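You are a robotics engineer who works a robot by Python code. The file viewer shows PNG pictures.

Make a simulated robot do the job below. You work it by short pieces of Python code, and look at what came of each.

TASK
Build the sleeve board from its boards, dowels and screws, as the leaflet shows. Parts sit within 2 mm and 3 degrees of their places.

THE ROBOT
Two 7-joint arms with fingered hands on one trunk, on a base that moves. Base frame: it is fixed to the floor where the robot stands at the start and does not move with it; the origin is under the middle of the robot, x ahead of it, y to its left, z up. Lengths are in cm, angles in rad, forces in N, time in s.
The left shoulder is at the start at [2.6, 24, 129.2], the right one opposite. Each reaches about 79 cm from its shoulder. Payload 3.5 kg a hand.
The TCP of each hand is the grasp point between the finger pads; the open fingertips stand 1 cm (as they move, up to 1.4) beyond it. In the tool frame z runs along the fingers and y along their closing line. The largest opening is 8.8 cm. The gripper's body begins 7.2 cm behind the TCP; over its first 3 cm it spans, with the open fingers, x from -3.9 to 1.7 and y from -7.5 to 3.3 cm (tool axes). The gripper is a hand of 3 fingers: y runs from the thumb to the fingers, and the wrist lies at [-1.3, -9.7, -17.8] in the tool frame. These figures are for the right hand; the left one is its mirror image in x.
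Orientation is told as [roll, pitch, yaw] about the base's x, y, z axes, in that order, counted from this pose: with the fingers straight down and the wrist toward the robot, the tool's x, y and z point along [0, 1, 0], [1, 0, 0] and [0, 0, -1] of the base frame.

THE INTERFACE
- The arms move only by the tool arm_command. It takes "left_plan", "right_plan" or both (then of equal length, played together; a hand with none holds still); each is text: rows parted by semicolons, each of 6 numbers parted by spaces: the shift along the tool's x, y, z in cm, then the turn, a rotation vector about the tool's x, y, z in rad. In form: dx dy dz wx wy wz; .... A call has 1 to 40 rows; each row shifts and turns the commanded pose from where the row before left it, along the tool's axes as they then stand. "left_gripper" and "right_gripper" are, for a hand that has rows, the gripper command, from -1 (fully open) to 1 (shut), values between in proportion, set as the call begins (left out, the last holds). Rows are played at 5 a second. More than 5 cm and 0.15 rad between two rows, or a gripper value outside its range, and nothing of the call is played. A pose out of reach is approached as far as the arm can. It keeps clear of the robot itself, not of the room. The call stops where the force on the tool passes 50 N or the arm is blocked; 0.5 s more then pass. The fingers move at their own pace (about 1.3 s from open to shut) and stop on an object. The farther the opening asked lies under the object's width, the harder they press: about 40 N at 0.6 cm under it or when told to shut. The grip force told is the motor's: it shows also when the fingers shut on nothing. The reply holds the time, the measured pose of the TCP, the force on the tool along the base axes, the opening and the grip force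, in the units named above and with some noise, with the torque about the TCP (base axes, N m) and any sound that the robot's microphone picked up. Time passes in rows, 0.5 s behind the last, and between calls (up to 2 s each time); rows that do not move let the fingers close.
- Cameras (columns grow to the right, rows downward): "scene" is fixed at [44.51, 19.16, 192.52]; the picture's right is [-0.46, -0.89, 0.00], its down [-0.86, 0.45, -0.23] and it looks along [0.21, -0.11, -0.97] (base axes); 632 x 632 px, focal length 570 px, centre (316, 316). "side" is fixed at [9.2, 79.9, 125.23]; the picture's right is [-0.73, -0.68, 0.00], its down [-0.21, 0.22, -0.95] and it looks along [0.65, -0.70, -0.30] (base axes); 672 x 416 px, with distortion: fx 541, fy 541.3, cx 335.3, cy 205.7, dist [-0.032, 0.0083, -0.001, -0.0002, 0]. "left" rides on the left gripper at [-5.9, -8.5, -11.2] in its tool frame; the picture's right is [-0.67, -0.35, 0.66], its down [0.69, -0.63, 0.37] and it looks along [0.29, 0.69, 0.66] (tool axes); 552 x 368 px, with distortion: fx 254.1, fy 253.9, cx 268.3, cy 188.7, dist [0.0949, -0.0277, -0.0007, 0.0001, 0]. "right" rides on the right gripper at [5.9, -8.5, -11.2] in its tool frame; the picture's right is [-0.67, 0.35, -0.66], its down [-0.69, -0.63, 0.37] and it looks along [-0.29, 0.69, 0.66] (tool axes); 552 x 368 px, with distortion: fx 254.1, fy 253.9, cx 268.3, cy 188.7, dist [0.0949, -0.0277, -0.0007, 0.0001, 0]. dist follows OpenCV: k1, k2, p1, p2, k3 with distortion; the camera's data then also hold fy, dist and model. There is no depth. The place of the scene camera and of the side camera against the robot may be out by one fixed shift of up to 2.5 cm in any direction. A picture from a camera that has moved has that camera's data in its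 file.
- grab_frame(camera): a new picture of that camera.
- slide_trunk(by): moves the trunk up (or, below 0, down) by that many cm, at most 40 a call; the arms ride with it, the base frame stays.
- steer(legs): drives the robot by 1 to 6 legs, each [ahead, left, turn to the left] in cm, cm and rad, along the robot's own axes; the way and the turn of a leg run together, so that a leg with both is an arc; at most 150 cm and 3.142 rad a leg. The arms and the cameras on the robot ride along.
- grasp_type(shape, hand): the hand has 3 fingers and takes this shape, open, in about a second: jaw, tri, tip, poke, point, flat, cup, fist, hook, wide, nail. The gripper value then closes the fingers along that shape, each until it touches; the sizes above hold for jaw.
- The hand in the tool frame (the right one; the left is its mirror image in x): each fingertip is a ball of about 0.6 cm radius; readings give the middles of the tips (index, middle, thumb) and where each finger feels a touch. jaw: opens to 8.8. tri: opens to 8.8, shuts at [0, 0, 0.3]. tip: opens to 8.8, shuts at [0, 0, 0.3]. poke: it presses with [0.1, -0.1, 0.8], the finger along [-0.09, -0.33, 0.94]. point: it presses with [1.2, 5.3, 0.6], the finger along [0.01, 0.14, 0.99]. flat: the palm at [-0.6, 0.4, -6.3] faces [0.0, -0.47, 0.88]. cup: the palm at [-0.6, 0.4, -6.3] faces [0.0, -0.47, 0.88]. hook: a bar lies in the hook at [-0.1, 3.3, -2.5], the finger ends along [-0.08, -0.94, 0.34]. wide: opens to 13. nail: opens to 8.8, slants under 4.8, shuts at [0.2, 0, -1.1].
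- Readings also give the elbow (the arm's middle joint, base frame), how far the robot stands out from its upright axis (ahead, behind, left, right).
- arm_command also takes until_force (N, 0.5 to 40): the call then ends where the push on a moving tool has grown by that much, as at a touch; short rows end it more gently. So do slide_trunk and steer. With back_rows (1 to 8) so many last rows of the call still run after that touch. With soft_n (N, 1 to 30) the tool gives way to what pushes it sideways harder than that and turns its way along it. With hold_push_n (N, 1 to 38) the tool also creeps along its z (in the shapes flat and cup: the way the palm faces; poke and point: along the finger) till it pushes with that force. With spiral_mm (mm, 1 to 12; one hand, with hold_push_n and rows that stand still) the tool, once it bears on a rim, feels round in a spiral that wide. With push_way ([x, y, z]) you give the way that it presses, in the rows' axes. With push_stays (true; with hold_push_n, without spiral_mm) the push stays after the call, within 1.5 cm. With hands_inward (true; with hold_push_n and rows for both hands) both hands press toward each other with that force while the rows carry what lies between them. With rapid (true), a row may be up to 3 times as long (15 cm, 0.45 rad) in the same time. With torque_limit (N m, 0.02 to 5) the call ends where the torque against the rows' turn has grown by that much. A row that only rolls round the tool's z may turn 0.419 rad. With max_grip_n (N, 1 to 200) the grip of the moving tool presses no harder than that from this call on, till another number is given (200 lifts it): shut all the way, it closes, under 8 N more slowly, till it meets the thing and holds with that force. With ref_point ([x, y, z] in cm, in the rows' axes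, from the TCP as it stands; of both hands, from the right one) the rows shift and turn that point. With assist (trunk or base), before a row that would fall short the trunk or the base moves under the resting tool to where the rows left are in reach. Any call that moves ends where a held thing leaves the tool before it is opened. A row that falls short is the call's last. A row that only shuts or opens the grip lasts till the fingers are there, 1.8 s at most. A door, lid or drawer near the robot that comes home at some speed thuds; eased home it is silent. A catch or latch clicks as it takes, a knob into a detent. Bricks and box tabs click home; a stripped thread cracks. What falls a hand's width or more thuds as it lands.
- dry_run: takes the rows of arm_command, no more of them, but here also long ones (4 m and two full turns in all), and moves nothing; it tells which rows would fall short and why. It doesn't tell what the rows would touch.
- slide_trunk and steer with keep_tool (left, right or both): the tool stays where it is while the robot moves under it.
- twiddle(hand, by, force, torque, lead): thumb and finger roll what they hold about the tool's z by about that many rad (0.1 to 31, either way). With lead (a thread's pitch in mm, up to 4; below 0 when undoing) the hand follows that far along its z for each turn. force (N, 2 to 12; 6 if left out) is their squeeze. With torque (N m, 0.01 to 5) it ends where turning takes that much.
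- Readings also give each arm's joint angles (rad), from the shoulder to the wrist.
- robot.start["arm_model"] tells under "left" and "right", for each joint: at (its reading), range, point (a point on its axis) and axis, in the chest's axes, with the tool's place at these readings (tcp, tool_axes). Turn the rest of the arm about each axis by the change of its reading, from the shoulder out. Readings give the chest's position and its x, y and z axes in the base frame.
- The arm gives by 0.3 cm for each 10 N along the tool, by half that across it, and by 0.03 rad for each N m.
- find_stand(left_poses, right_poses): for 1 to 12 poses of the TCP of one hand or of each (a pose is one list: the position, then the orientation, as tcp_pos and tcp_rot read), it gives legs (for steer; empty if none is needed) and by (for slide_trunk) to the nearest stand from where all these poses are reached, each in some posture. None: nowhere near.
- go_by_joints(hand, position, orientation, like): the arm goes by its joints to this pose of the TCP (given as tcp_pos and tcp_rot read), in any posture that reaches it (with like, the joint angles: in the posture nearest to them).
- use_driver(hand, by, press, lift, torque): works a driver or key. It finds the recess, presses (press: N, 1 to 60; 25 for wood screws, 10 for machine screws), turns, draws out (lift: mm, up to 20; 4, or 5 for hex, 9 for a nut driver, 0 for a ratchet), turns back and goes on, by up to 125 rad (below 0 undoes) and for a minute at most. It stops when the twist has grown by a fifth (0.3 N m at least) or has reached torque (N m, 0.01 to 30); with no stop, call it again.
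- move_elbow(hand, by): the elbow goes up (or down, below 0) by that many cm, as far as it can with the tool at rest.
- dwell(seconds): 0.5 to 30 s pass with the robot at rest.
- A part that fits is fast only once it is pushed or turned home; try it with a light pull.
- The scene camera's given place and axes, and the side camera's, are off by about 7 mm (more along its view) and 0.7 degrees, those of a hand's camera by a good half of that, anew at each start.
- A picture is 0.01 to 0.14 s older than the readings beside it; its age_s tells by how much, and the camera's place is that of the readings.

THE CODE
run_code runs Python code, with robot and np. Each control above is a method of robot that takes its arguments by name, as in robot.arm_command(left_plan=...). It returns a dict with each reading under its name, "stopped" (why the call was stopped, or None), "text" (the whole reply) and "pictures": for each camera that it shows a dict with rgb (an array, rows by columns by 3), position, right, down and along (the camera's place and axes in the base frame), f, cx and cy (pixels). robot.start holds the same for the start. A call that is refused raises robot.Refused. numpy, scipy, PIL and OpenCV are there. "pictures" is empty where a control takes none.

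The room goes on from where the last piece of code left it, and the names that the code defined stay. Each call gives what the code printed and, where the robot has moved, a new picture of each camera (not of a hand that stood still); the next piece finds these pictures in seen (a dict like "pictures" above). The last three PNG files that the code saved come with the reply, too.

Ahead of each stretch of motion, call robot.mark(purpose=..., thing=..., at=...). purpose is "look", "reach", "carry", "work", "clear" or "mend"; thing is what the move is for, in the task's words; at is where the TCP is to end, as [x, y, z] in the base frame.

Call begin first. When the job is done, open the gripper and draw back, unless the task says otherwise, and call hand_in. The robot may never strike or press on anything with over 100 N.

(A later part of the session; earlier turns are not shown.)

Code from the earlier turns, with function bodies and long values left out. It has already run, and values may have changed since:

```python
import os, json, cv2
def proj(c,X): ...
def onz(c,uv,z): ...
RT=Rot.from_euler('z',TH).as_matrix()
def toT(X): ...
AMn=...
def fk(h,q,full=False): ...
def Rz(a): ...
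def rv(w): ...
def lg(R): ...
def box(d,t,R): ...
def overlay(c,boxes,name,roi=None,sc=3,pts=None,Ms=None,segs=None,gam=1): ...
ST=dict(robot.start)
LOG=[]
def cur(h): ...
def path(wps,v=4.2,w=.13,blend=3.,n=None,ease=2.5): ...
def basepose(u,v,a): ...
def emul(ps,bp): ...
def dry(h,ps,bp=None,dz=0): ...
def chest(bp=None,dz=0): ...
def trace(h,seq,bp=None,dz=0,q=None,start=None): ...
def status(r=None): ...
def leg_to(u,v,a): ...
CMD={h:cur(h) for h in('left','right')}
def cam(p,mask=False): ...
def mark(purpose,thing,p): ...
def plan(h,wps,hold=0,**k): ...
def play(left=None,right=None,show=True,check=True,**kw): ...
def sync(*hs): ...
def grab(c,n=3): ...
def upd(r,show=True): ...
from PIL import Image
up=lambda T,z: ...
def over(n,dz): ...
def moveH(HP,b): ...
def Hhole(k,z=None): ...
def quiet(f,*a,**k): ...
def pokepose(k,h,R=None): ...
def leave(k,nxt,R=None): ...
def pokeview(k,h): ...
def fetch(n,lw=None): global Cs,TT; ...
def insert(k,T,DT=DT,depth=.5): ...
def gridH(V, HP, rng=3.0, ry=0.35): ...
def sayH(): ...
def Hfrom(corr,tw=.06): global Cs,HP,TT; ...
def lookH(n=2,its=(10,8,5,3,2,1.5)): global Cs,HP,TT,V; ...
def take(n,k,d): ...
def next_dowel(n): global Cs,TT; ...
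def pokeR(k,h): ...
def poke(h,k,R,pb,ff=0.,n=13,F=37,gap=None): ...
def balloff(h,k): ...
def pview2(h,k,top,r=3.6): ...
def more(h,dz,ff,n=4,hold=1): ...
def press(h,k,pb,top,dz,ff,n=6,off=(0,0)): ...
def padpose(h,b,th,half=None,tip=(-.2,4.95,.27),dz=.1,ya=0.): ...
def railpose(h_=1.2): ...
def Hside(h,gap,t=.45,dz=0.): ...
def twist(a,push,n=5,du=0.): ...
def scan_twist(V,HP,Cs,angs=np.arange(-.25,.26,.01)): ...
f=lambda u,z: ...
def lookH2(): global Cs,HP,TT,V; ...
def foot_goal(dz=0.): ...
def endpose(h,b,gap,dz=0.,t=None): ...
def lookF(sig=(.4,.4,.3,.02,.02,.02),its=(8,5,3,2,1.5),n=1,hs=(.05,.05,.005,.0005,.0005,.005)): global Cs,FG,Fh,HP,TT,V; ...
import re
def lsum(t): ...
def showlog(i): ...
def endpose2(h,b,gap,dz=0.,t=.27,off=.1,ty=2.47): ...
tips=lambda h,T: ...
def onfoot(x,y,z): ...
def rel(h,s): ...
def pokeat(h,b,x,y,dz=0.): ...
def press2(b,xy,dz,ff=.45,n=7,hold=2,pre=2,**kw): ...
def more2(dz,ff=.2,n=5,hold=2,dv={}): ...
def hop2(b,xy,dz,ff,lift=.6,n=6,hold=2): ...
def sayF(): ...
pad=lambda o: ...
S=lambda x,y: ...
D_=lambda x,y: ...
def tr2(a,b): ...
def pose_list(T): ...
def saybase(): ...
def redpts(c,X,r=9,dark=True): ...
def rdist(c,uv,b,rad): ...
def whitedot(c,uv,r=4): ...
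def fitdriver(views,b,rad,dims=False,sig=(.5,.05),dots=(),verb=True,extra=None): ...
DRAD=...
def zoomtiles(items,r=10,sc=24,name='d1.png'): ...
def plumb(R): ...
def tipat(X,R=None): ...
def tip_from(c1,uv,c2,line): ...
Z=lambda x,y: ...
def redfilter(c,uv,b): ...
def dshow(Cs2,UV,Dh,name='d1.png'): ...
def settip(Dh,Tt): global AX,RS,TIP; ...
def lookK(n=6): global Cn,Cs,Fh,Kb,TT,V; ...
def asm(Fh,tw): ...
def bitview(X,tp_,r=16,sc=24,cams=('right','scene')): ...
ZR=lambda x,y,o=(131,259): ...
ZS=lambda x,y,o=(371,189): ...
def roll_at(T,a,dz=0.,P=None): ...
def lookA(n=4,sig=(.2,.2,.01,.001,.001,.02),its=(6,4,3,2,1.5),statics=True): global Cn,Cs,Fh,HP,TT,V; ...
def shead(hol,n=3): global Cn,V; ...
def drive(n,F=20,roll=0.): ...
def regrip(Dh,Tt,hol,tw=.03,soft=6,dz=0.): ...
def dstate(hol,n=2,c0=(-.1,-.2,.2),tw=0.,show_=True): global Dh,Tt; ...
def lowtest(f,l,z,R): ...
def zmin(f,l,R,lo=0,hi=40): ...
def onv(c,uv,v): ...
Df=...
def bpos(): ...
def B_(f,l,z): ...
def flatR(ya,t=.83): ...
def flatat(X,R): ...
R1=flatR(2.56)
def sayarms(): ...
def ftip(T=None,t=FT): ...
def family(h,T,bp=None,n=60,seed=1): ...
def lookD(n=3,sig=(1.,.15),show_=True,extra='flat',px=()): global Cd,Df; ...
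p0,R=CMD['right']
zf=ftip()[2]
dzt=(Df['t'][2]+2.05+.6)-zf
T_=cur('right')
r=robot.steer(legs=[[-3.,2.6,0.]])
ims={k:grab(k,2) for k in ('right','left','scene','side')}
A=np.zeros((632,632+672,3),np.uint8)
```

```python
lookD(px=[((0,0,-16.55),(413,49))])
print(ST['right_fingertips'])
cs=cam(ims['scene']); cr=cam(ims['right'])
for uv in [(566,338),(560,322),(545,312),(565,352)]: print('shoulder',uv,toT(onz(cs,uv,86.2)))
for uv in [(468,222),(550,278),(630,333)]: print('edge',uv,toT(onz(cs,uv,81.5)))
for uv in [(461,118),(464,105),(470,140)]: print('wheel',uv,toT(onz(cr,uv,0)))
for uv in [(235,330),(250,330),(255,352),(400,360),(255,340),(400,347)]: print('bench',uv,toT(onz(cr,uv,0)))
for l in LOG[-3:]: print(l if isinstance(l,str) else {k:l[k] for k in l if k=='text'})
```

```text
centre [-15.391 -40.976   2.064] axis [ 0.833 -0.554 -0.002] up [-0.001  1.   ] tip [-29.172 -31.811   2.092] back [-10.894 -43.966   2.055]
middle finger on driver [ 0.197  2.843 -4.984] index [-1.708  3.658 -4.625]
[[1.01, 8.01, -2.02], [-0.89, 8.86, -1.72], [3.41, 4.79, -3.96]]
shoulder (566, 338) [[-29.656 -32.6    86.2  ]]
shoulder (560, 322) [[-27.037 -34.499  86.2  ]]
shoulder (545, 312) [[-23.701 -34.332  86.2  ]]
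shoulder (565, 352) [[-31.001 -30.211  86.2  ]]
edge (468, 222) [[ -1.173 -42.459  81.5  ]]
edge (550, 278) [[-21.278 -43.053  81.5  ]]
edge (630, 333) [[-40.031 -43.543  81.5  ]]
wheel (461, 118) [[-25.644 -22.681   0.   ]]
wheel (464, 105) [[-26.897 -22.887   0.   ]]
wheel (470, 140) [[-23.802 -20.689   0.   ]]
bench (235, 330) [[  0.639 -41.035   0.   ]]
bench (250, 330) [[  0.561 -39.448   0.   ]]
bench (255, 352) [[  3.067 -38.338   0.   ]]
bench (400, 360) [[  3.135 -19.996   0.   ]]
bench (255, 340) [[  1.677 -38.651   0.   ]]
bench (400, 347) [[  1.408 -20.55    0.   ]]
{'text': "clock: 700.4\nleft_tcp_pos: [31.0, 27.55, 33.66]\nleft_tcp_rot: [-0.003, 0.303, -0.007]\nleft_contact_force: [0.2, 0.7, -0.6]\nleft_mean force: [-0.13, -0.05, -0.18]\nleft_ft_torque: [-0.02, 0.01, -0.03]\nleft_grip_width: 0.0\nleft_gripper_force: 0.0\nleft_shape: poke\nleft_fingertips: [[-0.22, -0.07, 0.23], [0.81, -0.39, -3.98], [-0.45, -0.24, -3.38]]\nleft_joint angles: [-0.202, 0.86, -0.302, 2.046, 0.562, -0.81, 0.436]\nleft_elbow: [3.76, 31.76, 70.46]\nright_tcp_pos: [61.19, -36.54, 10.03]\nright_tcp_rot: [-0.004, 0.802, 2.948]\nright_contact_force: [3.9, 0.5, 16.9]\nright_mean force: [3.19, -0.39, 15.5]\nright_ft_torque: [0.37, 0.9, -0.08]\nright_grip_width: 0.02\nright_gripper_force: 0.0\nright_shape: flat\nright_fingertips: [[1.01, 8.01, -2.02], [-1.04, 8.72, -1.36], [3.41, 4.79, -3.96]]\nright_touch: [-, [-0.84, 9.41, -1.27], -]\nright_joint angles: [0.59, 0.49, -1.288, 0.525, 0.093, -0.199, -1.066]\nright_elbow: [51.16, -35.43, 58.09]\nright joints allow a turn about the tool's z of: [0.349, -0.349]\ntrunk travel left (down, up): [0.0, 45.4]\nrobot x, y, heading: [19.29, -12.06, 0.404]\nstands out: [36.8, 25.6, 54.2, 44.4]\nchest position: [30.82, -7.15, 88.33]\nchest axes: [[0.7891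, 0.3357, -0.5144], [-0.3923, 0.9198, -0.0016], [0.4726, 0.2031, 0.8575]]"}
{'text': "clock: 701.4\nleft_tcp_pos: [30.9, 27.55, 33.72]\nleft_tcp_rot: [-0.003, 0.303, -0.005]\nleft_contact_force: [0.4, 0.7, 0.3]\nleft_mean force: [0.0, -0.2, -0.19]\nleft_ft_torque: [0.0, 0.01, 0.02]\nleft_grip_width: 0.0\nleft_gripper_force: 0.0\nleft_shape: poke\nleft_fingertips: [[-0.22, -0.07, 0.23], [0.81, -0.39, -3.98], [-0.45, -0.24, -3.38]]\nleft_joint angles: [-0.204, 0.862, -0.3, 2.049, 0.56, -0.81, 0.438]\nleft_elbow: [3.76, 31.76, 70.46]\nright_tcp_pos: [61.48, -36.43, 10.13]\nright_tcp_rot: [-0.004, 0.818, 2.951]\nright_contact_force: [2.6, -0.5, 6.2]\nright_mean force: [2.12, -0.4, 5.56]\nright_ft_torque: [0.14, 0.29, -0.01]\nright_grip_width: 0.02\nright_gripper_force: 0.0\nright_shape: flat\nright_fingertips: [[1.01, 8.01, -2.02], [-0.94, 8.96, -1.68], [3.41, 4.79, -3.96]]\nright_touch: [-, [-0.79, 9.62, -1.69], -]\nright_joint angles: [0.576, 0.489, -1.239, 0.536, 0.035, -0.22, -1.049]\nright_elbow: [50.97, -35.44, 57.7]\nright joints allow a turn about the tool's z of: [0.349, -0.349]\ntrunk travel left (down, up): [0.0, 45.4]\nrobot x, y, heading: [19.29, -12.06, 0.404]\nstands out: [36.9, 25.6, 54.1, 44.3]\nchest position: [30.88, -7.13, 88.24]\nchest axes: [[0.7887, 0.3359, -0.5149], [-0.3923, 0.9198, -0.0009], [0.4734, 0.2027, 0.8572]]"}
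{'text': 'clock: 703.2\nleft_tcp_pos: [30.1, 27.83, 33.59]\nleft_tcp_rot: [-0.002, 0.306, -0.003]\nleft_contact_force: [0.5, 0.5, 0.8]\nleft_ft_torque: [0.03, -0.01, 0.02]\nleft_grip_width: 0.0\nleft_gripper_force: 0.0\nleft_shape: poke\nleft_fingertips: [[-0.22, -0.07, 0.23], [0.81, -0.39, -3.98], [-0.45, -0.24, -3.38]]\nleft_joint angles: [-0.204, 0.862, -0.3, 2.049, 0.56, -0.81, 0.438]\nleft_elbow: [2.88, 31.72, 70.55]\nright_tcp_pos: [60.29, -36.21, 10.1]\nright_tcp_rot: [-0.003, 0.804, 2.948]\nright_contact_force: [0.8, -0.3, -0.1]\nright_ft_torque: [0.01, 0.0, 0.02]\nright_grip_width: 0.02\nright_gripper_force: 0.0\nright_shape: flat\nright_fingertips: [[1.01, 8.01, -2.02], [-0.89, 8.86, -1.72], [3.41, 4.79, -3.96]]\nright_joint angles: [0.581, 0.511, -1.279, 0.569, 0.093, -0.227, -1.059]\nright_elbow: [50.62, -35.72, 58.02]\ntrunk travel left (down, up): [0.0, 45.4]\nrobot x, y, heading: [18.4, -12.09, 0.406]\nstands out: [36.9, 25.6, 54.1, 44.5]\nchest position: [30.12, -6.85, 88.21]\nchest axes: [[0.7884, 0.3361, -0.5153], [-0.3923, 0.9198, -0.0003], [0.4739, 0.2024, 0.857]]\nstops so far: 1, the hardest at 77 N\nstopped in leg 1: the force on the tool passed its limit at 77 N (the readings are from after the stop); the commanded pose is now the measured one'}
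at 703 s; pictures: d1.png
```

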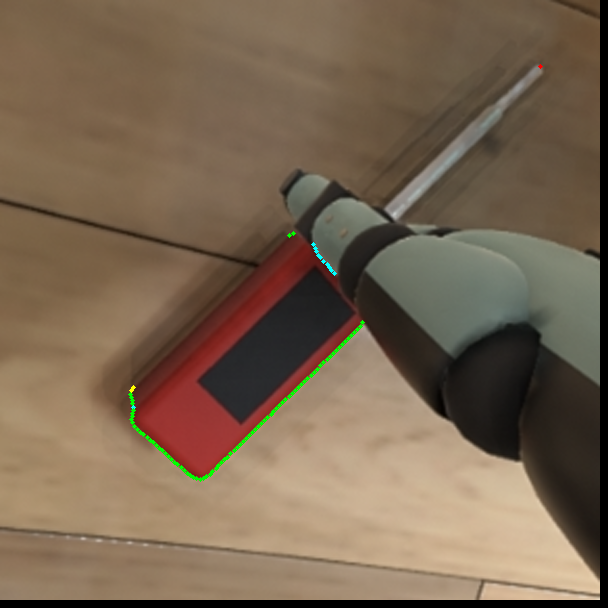

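```python
ex_=Df['R'][:,0].copy(); ex_[2]=0; ex_/=np.linalg.norm(ex_); ez_=Df['R'][:,2].copy(); ez_[2]=0; ez_/=np.linalg.norm(ez_)
print(ex_@RT,ez_@RT)
def onD(x,zl,h): X=Df['t']+ex_*x+ez_*zl; X[2]=h; return X
BR=(-42,-10.8,.25); bp=basepose(*BR)
for h in (3.4,3.6,3.8,4.0):
  for x in (-3.2,-2.7):
    T=flatat(onD(x,-1,h),R1); print(h,x,dry('right',[flatat(onD(x,-1,6),R1),T],bp)[:160].replace('\n',' '))
print(toT(onD(-2.7,-1,3.7)))
seq=[flatat(onD(x,-1,h),R1) for x,h in((-4.2,5.3),(-3.2,3.9),(-2.6,3.7),(-1,4.6),(3,4.6))]
q=trace('right',seq,bp)
```

```text
[0.554 0.833 0.   ] [ 0.833 -0.554  0.   ]
3.4 -3.2 right hand would fall short: row 2 (row 2: the arm is stretched; short by 0.7 cm and 0.0 rad; no clear posture reaches the last pose from here; with assist the 
3.4 -2.7 right hand would fall short: row 2 (row 2: the arm is stretched; short by 0.6 cm and 0.0 rad; no clear posture reaches the last pose from here; with assist the 
3.6 -3.2 right hand would fall short: row 2 (row 2: the arm is stretched; short by 0.6 cm and 0.0 rad; no clear posture reaches the last pose from here; with assist the 
3.6 -2.7 right hand would fall short: row 2 (row 2: the arm is stretched; short by 0.6 cm and 0.0 rad; no clear posture reaches the last pose from here; with assist the 
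3.8 -3.2 every row is in reach right fingertips at the last pose, as now bent (base frame): [[46.1, -42.0, 4.8], [46.7, -40.1, 3.9], [45.9, -44.5, 8.4]]
3.8 -2.7 every row is in reach right fingertips at the last pose, as now bent (base frame): [[46.3, -41.5, 4.8], [46.9, -39.7, 3.9], [46.1, -44.1, 8.4]]
4.0 -3.2 every row is in reach right fingertips at the last pose, as now bent (base frame): [[46.1, -42.0, 5.0], [46.7, -40.1, 4.1], [45.9, -44.5, 8.6]]
4.0 -2.7 every row is in reach right fingertips at the last pose, as now bent (base frame): [[46.3, -41.5, 5.0], [46.9, -39.7, 4.1], [46.1, -44.1, 8.6]]
[-17.718 -42.67    3.7  ]
[ 0.29  0.47 -0.76  0.57 -0.45 -0.15 -0.86] 0.00 0.000 elbow [-21. -42.  58.] wrist [-18. -44.  30.]
[ 0.41  0.26  0.04  0.19 -0.94  0.11 -1.3 ] 0.14 0.001 elbow [-19. -36.  57.] wrist [-18. -43.  29.]
[ 0.42  0.26  0.01  0.2  -0.95  0.09 -1.26] 0.23 0.001 elbow [-19. -36.  57.] wrist [-17. -42.  29.]
[ 0.38  0.46 -0.96  0.54 -0.38 -0.21 -0.7 ] 0.00 0.000 elbow [-19. -40.  58.] wrist [-17. -41.  29.]
[ 0.46  0.48 -1.1   0.61 -0.13 -0.32 -0.75] 0.00 0.000 elbow [-17. -40.  58.] wrist [-14. -38.  29.]
at 703 s; pictures: scene, side
```

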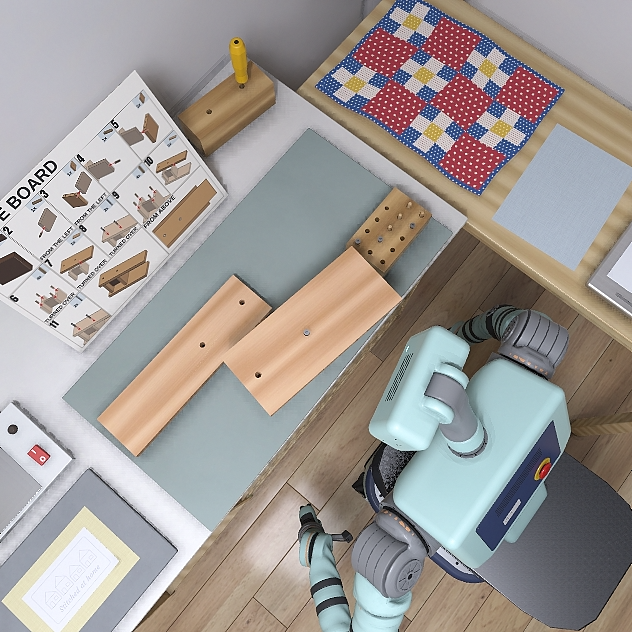

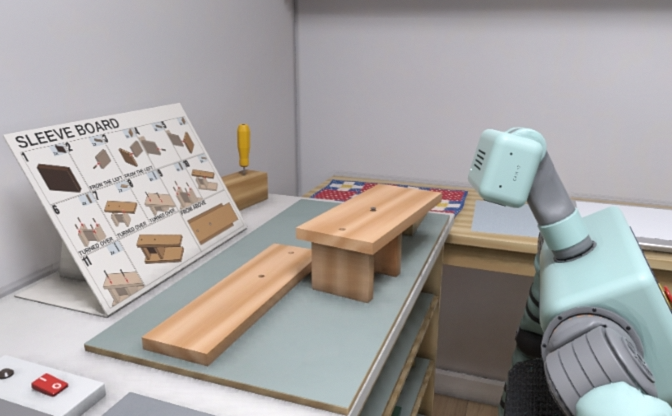

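```python
BR=(-41.8,-11.6,.25); bp=basepose(*BR)
Tp=emul([flatat(onD(-4.8,-1.5,5.1),R1)],bp)[0]; print(toT(ftip(Tp)))
sync()
p,R=CMD['right']; w1=(p+[0,0,.9]-ex_*1.2,R); w2=((p+Tp[0])/2+[0,0,.7],R@rv(.5*lg(R.T@Tp[1])))
mark('mend','electric driver on the floor',flatat(onD(-4.8,-1.5,5.1),R1)[0])
r=play(right=plan('right',[w1,w2,Tp],v=2,w=.08,blend=1.))
sayarms(); print(ST['right_fingertips'])
if not r['stopped']:
    r=robot.steer(legs=[leg_to(*BR)]); upd(r,False); sync(); status(r); saybase(); sayarms(); print(toT(ftip()))
```

```text
[-29.021 -41.385   5.1  ]
L [-16.548  27.812  33.58 ] dcmd [-0.013 -0.005 -0.01 ] [0. 0. 0.] F [-0.1  0.5 -0.8] M [-0.01 -0.03  0.01] w 0.0 0.1
R [-25.273 -46.998  10.75 ] dcmd [ 0.028 -0.028  0.18 ] [0.    0.003 0.001] F [-0.4 -0.8  0.8] M [0.02 0.   0.03] w 0.02 0.1
  > right joints allow a turn about the tool's z of: [0.0, -0.698]
  > stops so far: 1, the hardest at 77 N
left [-0.2   0.86 -0.3   2.05  0.56 -0.81  0.44] elbow [-40.  42.  71.]
right [ 0.28  0.47 -0.76  0.6  -0.47 -0.18 -0.83] elbow [-31. -39.  58.]
chest [-30.12   -4.113  88.22 ] pitch 0.541 [0.0, 45.4] [36.9, 25.6, 54.1, 46.7]
[[1.01, 8.01, -2.02], [-0.89, 8.86, -1.72], [3.41, 4.79, -3.96]]
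L [-24.096  26.185  33.55 ] dcmd [0. 0. 0.] [0. 0. 0.] F [-0.3 -0.1 -0.7] M [-0.01 -0.02  0.  ] w 0.0 0.2
R [-14.189 -48.429  10.79 ] dcmd [0. 0. 0.] [0. 0. 0.] F [ 0.  -0.8 -0.4] M [-0.02  0.03  0.  ] w 0.02 0.1
  > stops so far: 1, the hardest at 77 N
base [-41.712 -11.29 ] 0.247 [0.0, 45.4]
left [-0.2   0.86 -0.3   2.05  0.56 -0.81  0.44] elbow [-50.  34.  71.]
right [ 0.27  0.46 -0.73  0.59 -0.51 -0.16 -0.82] elbow [-22. -42.  59.]
chest [-29.467  -8.172  88.39 ] pitch 0.541 [0.0, 45.4] [36.8, 25.2, 54.1, 46.7]
[-19.152 -43.918   5.316]
at 707 s; pictures: scene, right, left, side
```

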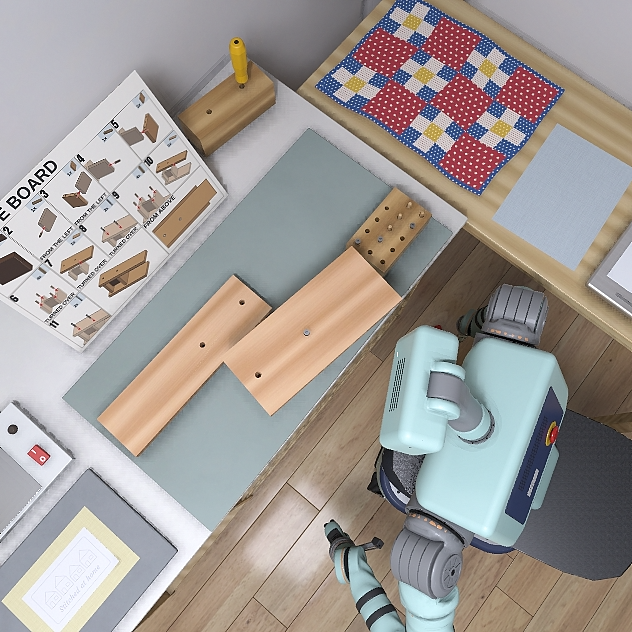

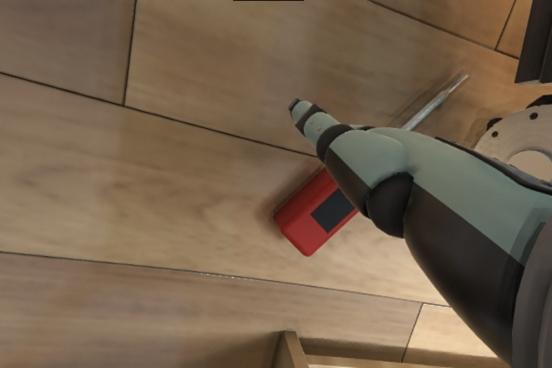

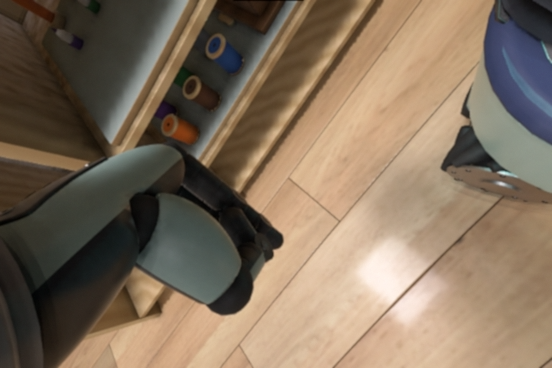

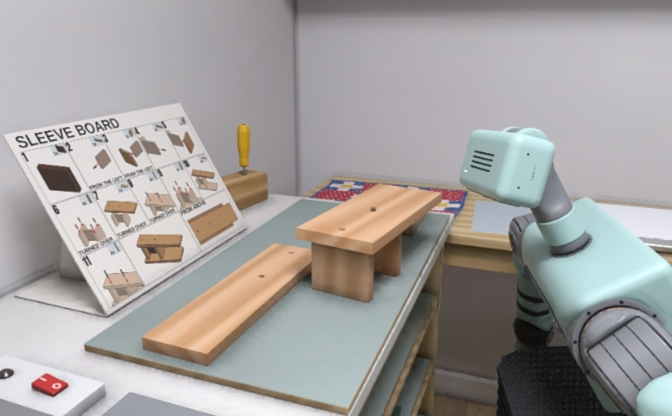

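```python
FT=np.array(ST['right_fingertips'][1],float)
def ftip(T=None,t=None): T=cur('right') if T is None else T; return T[0]+T[1]@(FT if t is None else t)
lookD(px=[((0,0,-16.55),(467,74.5))])
ex_=Df['R'][:,0].copy(); ex_[2]=0; ex_/=np.linalg.norm(ex_); ez_=Df['R'][:,2].copy(); ez_[2]=0; ez_/=np.linalg.norm(ez_); D0=dict(Df); 
def onD(x,zl,h): X=D0['t']+ex_*x+ez_*zl; X[2]=h; return X
print(AMn['right']['rng'])
for t in (.83,.9,.97,1.04):
  for h in (3.0,):
    T=flatat(onD(-2.7,-1.5,h),flatR(2.56,t)); print(t,h,dry('right',[T])[:110].replace('\n',' '))
im=grab('right',4)['rgb'].astype(np.uint8); Image.fromarray(cv2.resize(im[30:290,250:552],None,fx=3.5,fy=3.5,interpolation=cv2.INTER_CUBIC)).save('a.png')
```

```text
centre [-15.283 -40.898   2.204] axis [ 0.831 -0.557 -0.001] up [-0.  1.] tip [-29.031 -31.684   2.219] back [-10.797 -43.905   2.199]
middle finger on driver [-4.821  3.199 -2.154] index [-6.719  4.025 -1.784]
[[-1.152  2.967]
 [-0.401  2.566]
 [-2.566  2.566]
 [ 0.035  2.513]
 [-2.862  2.862]
 [-2.862  2.862]
 [-3.002  3.002]]
0.83 3.0 right hand would fall short: row 1 (row 1: the arm is stretched; short by 1.6 cm and 0.0 rad; no clear posture
0.9 3.0 right hand would fall short: row 1 (row 1: the arm is stretched; short by 1.6 cm and 0.035 rad; no clear postu
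0.97 3.0 right hand would fall short: row 1 (row 1: the arm is stretched; short by 1.5 cm and 0.087 rad; no clear postu
1.04 3.0 right hand would fall short: row 1 (row 1: the arm is stretched; short by 0.7 cm and 0.052 rad; no clear postu
at 707 s; pictures: scene, side, d1.png, a.png
```

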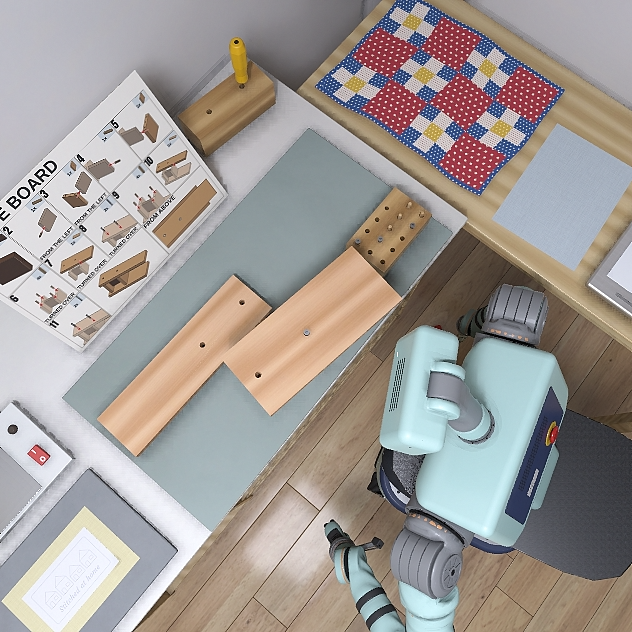

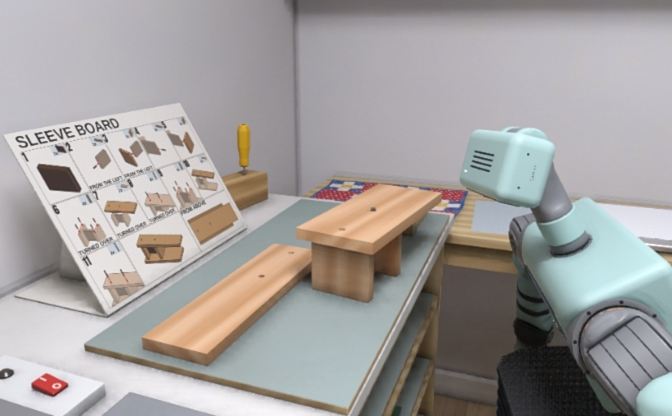

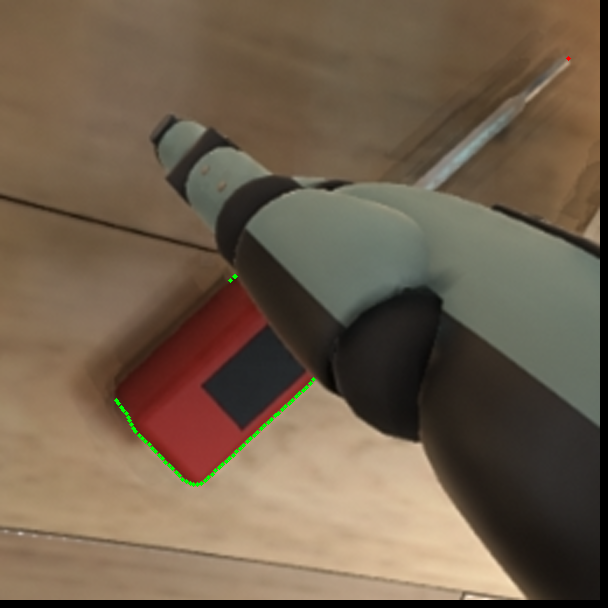

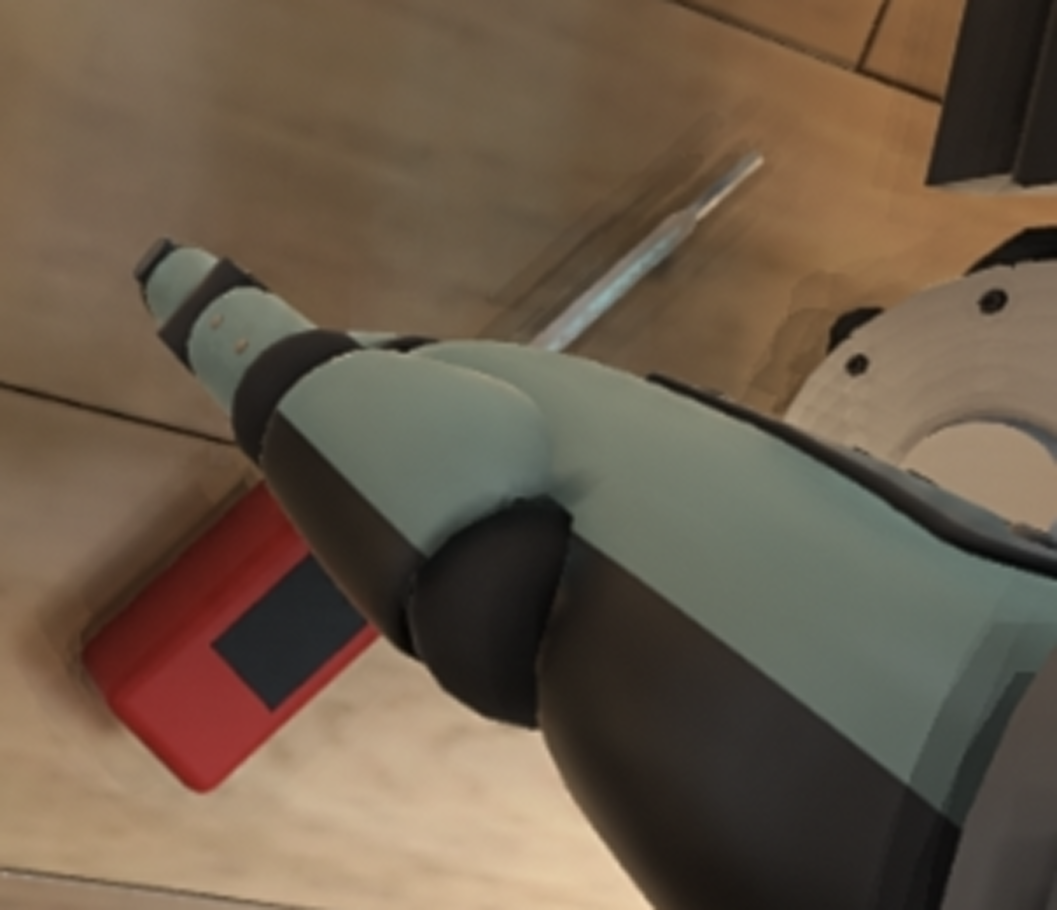

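```python
q0=np.array(ST['right_joint angles']); ch=chest()
p_,R_,ps_,ax_=fk('right',q0,True); print('model err',RT.T@(ch[0]+ch[1]@p_-cur('right')[0]))
for i in range(7): print(i,toT(ch[0]+ch[1]@ps_[i]),np.round(RT.T@ch[1]@ax_[i],2))
from scipy.optimize import minimize
def lowest(xy,ft,q0=q0,ch=ch):
    def tp(q): p,R=fk('right',q); return ch[0]+ch[1]@(p+R@ft),ch[1]@R
    rg=AMn['right']['rng']
    s=minimize(lambda q:tp(q)[0][2]+.002*np.sum((q-q0)**2),q0,constraints=[dict(type='eq',fun=lambda q:(tp(q)[0]-xy)[:2])],bounds=rg,method='SLSQP')
    X,R=tp(s.x); return s.x,X,R
q,X,R=lowest(onD(-2.7,-1.5,0),FT); print(np.round(q,2),toT(X),lg(R1.T@R))
for t in (.78,.83,.88,.93):
    o=[]
    for h in (4.2,4.0,3.8,3.6,3.4):
        ps=[flatat(onD(-3.2,-1.5,h_),flatR(2.56,t)) for h_ in (5,4.6,4.4,h)]+[flatat(onD(-2.6,-1.5,h),flatR(2.56,t))]
        tx=dry('right',ps); m=re.search(r'short by ([\d.]+) cm and ([\d.]+)',tx); o.append(m.groups() if m else 'ok')
    print(t,o)
```

```text
model err [ 0.045 -0.144  0.155]
0 [-22.04  -24.141  86.575] [ 0.38 -0.89  0.25]
1 [-19.919 -30.537  86.36 ] [-0.91 -0.31  0.28]
2 [-20.858 -34.791  78.449] [-0.1  -0.47 -0.88]
3 [-21.864 -42.451  58.628] [ 0.91 -0.4   0.11]
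4 [-21.736 -44.713  49.315] [ 0.14  0.04 -0.99]
5 [-19.031 -43.918  30.076] [ 0.92  0.1  -0.37]
6 [-18.172 -44.466  24.677] [ 0.16 -0.1  -0.98]
[ 0.5   0.27 -1.34  0.2  -0.67 -0.32 -0.19] [-18.032 -42.309   3.642] [ 0.108 -0.072 -0.203]
0.78 ['ok', 'ok', ('0.5', '0.0'), ('0.7', '0.0'), ('0.9', '0.0')]
0.83 ['ok', 'ok', 'ok', ('0.6', '0.0'), ('0.8', '0.0')]
0.88 ['ok', 'ok', 'ok', ('0.6', '0.0'), ('0.9', '0.0')]
0.93 ['ok', 'ok', 'ok', 'ok', ('0.8', '0.0')]
at 707 s; pictures: scene, side
```

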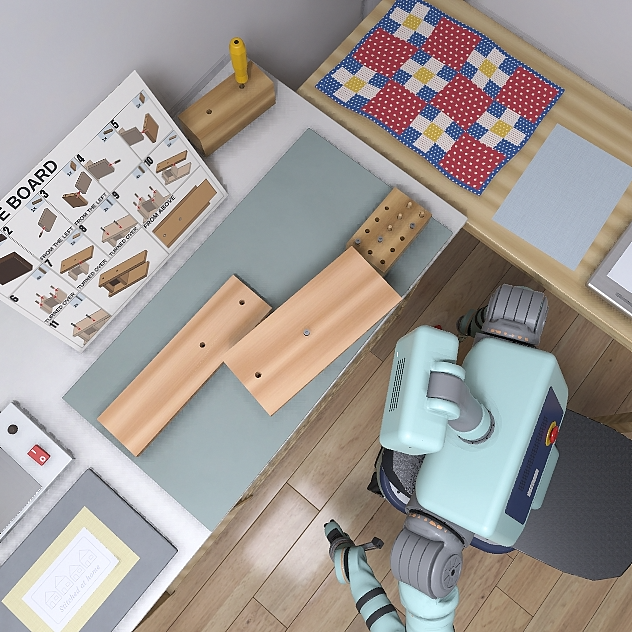

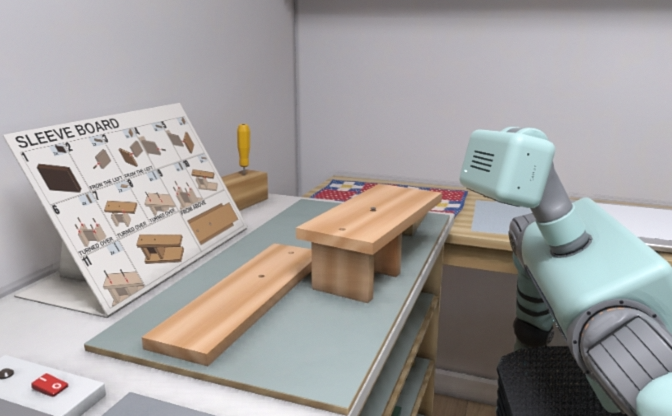

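```python
R2=flatR(2.56,.9)
def fD(x,h,zl=-1.2): return flatat(onD(x,zl,h),R2)
mark('mend','roll the electric driver so that its bit rises',fD(-.85,4.9)[0])
ps=plan('right',[fD(-3.6,4.1),fD(-3.1,3.9)],v=.7,w=.03,blend=.4,ease=1.5)
ps+=path([ps[-1],fD(-2.3,3.95),fD(-1.6,4.45),fD(-.85,4.85)],v=.3,blend=.2,ease=1); ps+=[ps[-1]]*3
r=play(right=ps,until_force=12)
X=ftip(t=np.array(ST['right_fingertips'][1])); print((X-D0['t'])@ex_,(X-D0['t'])@ez_,X[2],ST['right_fingertips'],ST.get('right_mean force')); sayarms()
im=grab('right',3)['rgb'].astype(np.uint8); Image.fromarray(cv2.resize(im[30:290,220:522],None,fx=3.5,fy=3.5,interpolation=cv2.INTER_CUBIC)).save('a.png')
```

```text
L [-24.05   26.166  33.56 ] dcmd [ 0.046 -0.02   0.01 ] [ 0.     0.002 -0.001] F [ 0.3  0.2 -0.7] M [-0.01  0.01  0.02] w 0.0 0.1
R [-11.546 -45.663  10.67 ] dcmd [-0.033 -0.217 -0.051] [0.001 0.002 0.001] F [-0.6 -1.2  0.4] M [-0.05  0.09  0.08] w 0.02 0.0
  > right_touch: [-, [-1.45, 9.6, -1.85], -]
  > right joints allow a turn about the tool's z of: [0.0, -0.524]
  > stops so far: 1, the hardest at 77 N
-1.033534535259528 -1.4492303708206735 4.959764057256433 [[1.01, 8.01, -2.02], [-0.92, 8.95, -2.07], [3.41, 4.79, -3.96]] [0.51, -1.32, 0.72]
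left [-0.2   0.86 -0.3   2.05  0.56 -0.81  0.44] elbow [-50.  34.  70.]
right [ 0.27  0.35 -0.47  0.61 -0.5  -0.24 -1.08] elbow [-23. -40.  58.]
chest [-29.442  -8.216  88.39 ] pitch 0.541 [0.0, 45.4] [36.9, 25.2, 54.1, 43.7]
at 711 s; pictures: scene, right, side, a.png
```

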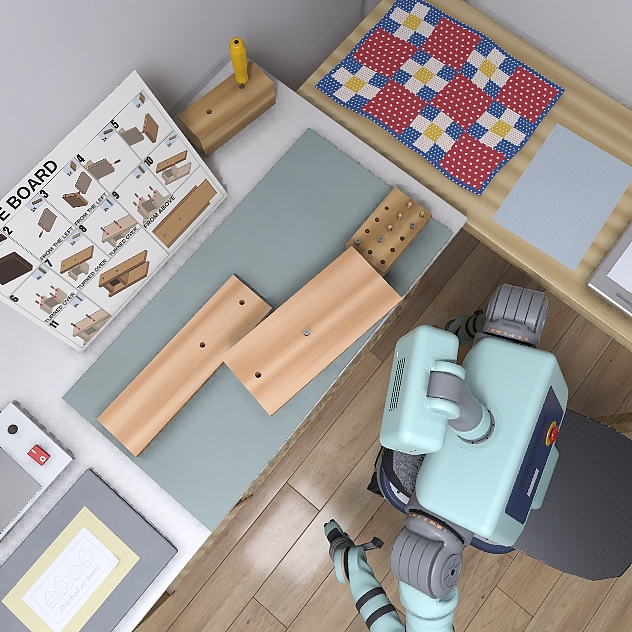

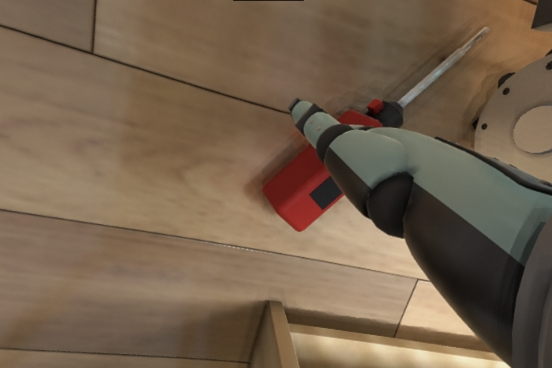

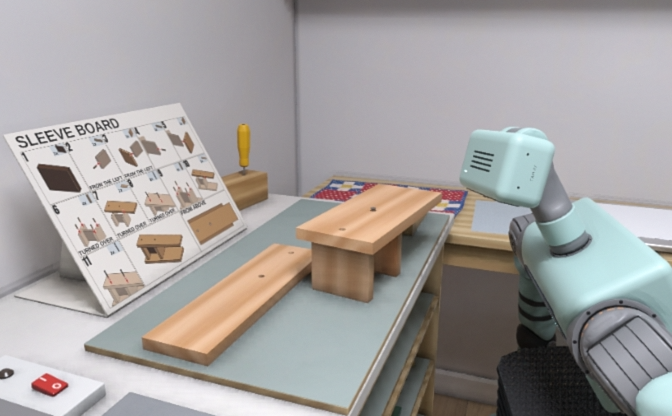

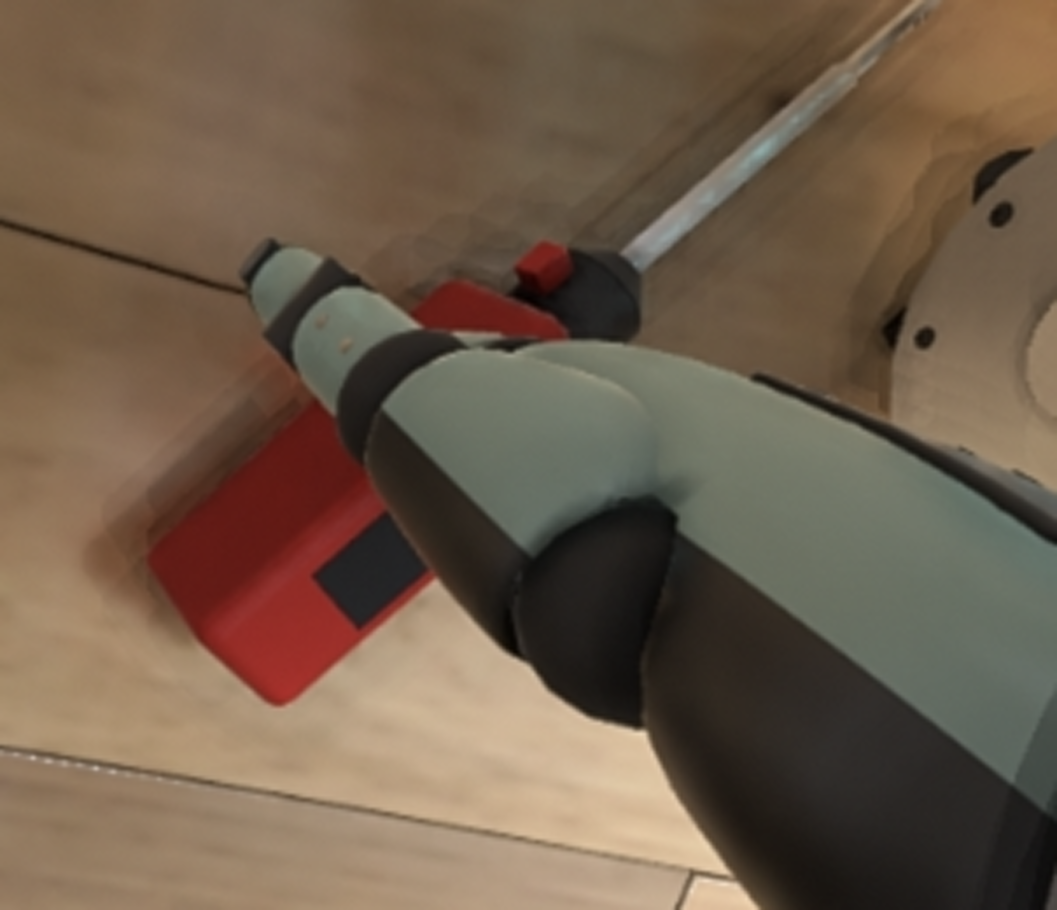

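```python
def rollpose(ph): # rolled toward +x by ph
    R=D0['R']@Rz(-ph); t=onD(1.47+.58*ph-2.08*np.cos(np.pi/4+ph),0,.73+2.08*np.sin(np.pi/4+ph)); return box(D0['d'],t,R)
def rollang(): return np.arctan2(-Df['R'][2,0],Df['R'][2,1])
Df=rollpose(.35)
lookD(px=[((0,0,-16.55),(488,28))],extra=lambda g:np.r_[g['R'][2,2]/.006,(g['t'][2]-.73-1.47*(abs(g['R'][2,0])+abs(g['R'][2,1])))/.15],sig=(.6,.2))
print('roll',np.degrees(rollang()),'shift',(Df['t']-rollpose(rollang())['t'])@np.c_[ex_,ez_])
```

```text
centre [-14.755 -40.212   2.768] axis [ 0.831 -0.556 -0.   ] up [-0.403  0.915] tip [-28.507 -31.003   2.769] back [-10.269 -43.217   2.767]
middle finger on driver [-2.619  1.242 -1.506] index [-4.663  1.114 -0.862]
roll 23.746873392255285 shift [-0.093  0.056]
at 711 s; pictures: d1.png
```

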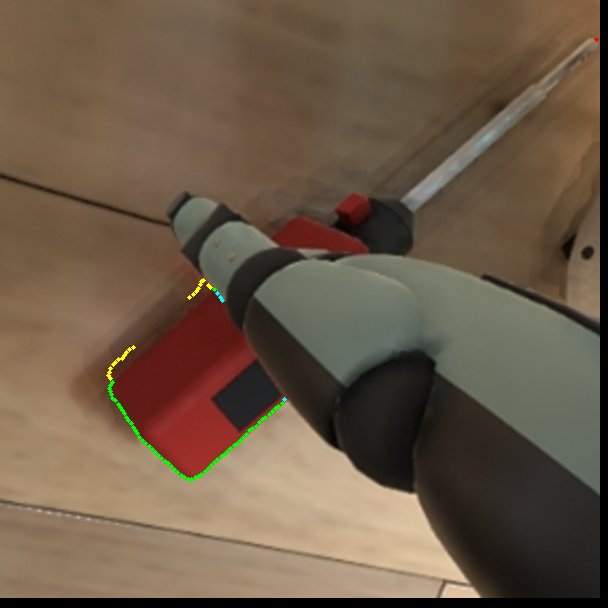

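```python
ps=plan('right',[fD(0,5.1),fD(1.3,5.35),fD(3.0,5.5),fD(3.8,5.5)],v=.3,blend=.3,ease=1.5,hold=3)
r=play(right=ps,until_force=12)
X=ftip(t=np.array(ST['right_fingertips'][1])); print((X-D0['t'])@ex_,(X-D0['t'])@ez_,X[2],ST['right_fingertips'],ST.get('right_mean force')); sayarms()
im=grab('right',3)['rgb'].astype(np.uint8); Image.fromarray(cv2.resize(im[0:290,200:552],None,fx=3.2,fy=3.2,interpolation=cv2.INTER_CUBIC)).save('a.png')
```

```text
L [-24.05   26.166  33.56 ] dcmd [ 0.046 -0.02   0.01 ] [ 0.     0.002 -0.001] F [ 0.4  0.4 -0.6] M [0. 0. 0.] w 0.0 0.0
R [ -8.904 -41.646  11.15 ] dcmd [ 0.021 -0.063 -0.221] [0.002 0.    0.001] F [0.  0.  0.2] M [ 0.06  0.02 -0.01] w 0.02 0.1
  > right joints allow a turn about the tool's z of: [0.698, -0.698]
  > heard: click
  > stops so far: 1, the hardest at 77 N
3.842422330101993 -1.1918828615064323 5.1119316232410865 [[1.01, 8.01, -2.02], [-0.97, 9.02, -1.64], [3.41, 4.79, -3.96]] [-0.19, 0.05, 0.3]
left [-0.2   0.86 -0.3   2.05  0.56 -0.81  0.44] elbow [-50.  34.  70.]
right [ 0.3   0.36 -0.56  0.74 -0.26 -0.42 -1.15] elbow [-22. -40.  57.]
chest [-29.432  -8.22   88.39 ] pitch 0.541 [0.0, 45.4] [36.9, 25.2, 54.1, 40.5]
at 716 s; pictures: scene, right, side, a.png
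```

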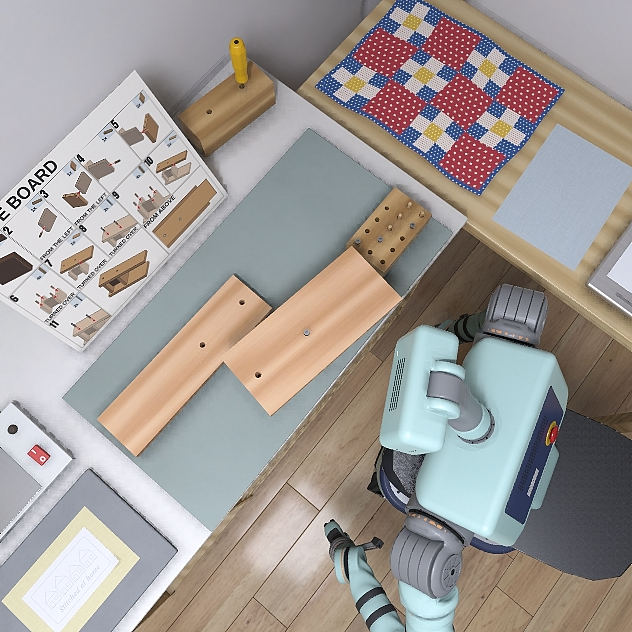

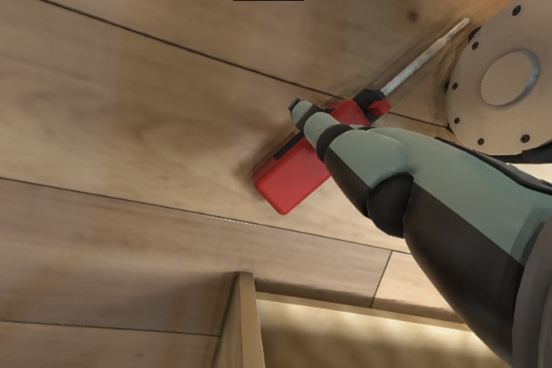

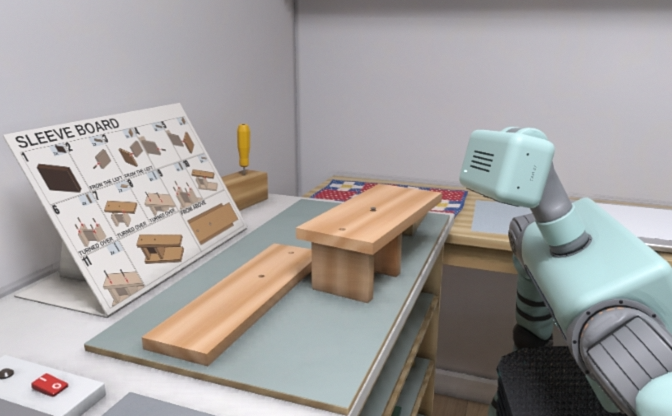

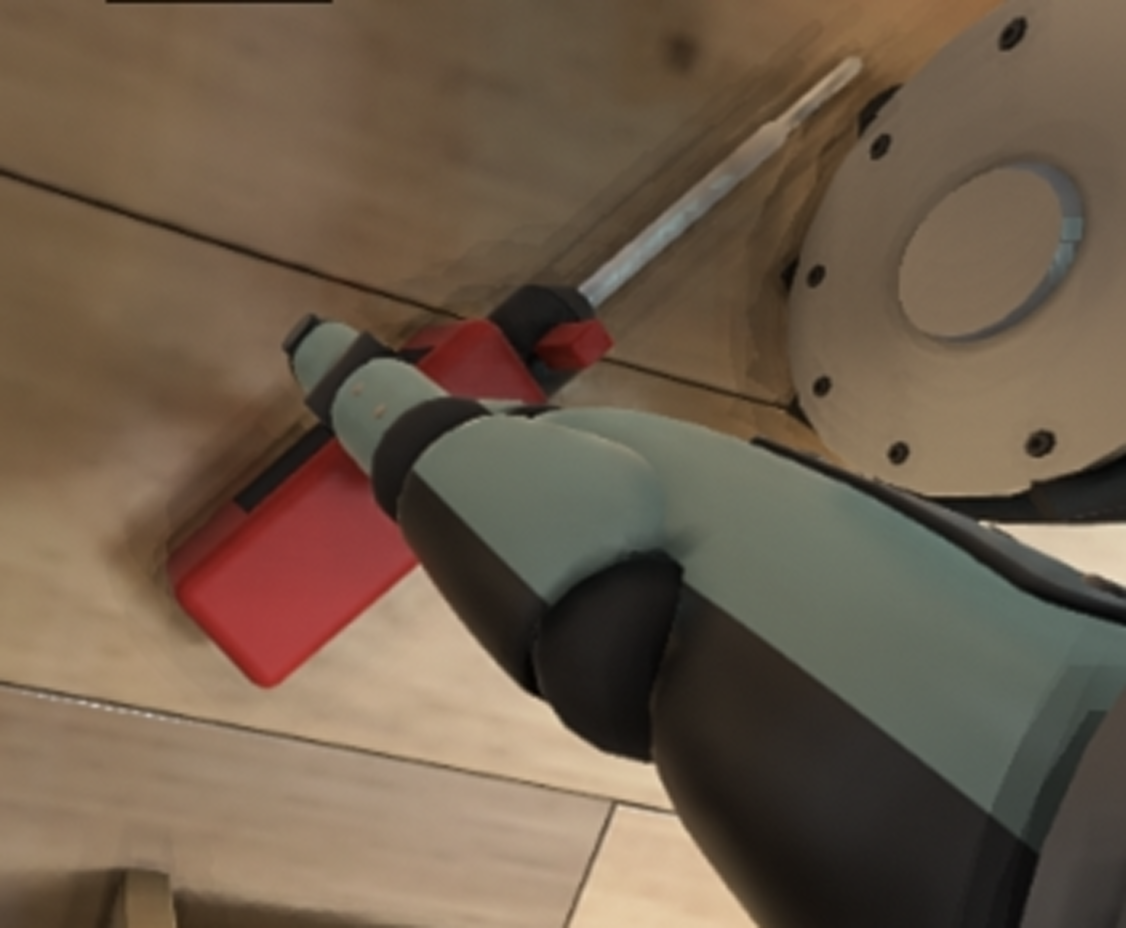

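```python
Df=rollpose(np.pi/2)
def lookD2(uv,**k): lookD(px=[((0,0,-16.55),uv)],extra=lambda g:np.r_[g['R'][2,2]/.006,g['R'][2,1]/.006,(g['t'][2]-2.15)/.2],**k)
lookD2((468,19.5),sig=(.6,.1))
c=Cd[0]
peg=box(np.array([1.85,.8,.8]),Df['t']+Df['R']@[-2.225,0,-6.4],Df['R'])
o=overlay(c,[peg],None,roi=(340,70,420,140),sc=10); Image.fromarray(o).save('a.png')
```

```text
centre [-12.883 -37.475   2.16 ] axis [ 0.822 -0.569 -0.   ] up [-1. -0.] tip [-26.49  -28.054   2.164] back [ -8.443 -40.548   2.159]
middle finger on driver [-2.951 -0.358 -1.275] index [-3.976 -2.33  -0.895]
at 716 s; pictures: d1.png, a.png
```

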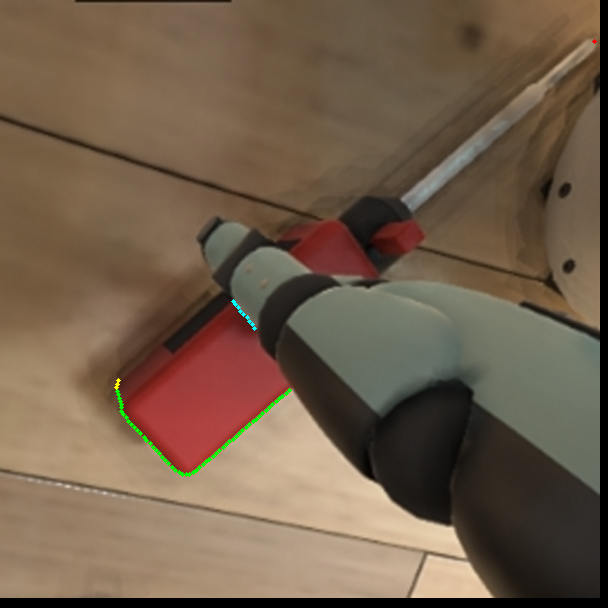

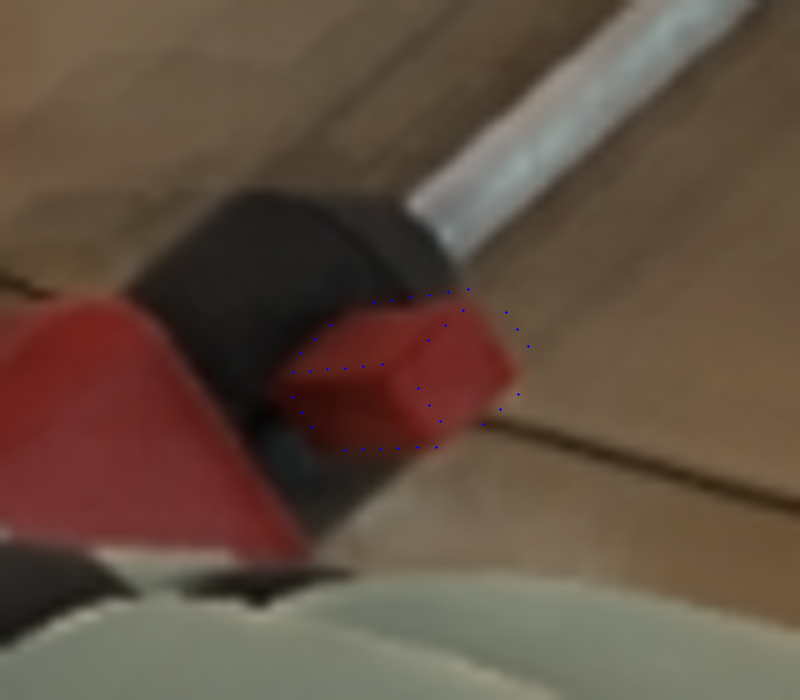

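```python
print('start at',toT([0,0,0]))
def setD0():
    global D0,ex_,ez_
    D0=dict(Df); ez_=Df['R'][:,2].copy(); ez_[2]=0; ez_/=np.linalg.norm(ez_); ex_=np.cross([0,0,1],ez_)
setD0(); print(ex_@RT,ez_@RT); yD=np.arctan2(*(-ez_@RT)[1::-1]); print(yD)
FW=np.array([-.2,7.4,-1.05])
for t in (.7,.8):
    Rw=flatR(yD,t)
    for zl in (-7.4,-8.5):
        ps=[(onD(0,zl,h)-Rw@FW,Rw) for h in (7,5.5,4.6)]; print(t,zl,dry('right',ps)[:200].replace('\n',' '))
o,Rb=bpos(); print(Rb.T@(onD(0,-7.4,4.6)-o))
print(dry('right',[fD(0,5.1,-5.2)])[:200])
```

```text
start at [-55.124  13.982   0.   ]
[0.569 0.822 0.   ] [ 0.822 -0.569  0.   ]
2.5360488157191017
0.7 -7.4 every row is in reach right fingertips at the last pose, as now bent (base frame): [[50.3, -30.4, 5.0], [50.4, -28.5, 4.1], [51.1, -33.0, 8.5]]
0.7 -8.5 every row is in reach right fingertips at the last pose, as now bent (base frame): [[49.2, -30.2, 5.0], [49.3, -28.2, 4.1], [50.1, -32.8, 8.5]]
0.8 -7.4 every row is in reach right fingertips at the last pose, as now bent (base frame): [[50.3, -30.4, 4.9], [50.5, -28.5, 4.0], [50.8, -32.9, 8.5]]
0.8 -8.5 every row is in reach right fingertips at the last pose, as now bent (base frame): [[49.2, -30.2, 4.9], [49.4, -28.2, 3.9], [49.7, -32.7, 8.5]]
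[ 16.685 -26.881   4.6  ]
every row is in reach
right fingertips at the last pose, as now bent (base frame): [[53.7, -31.8, 6.0], [54.0, -29.9, 5.1], [53.9, -34.3, 9.7]]
at 716 s; pictures: scene, side
```

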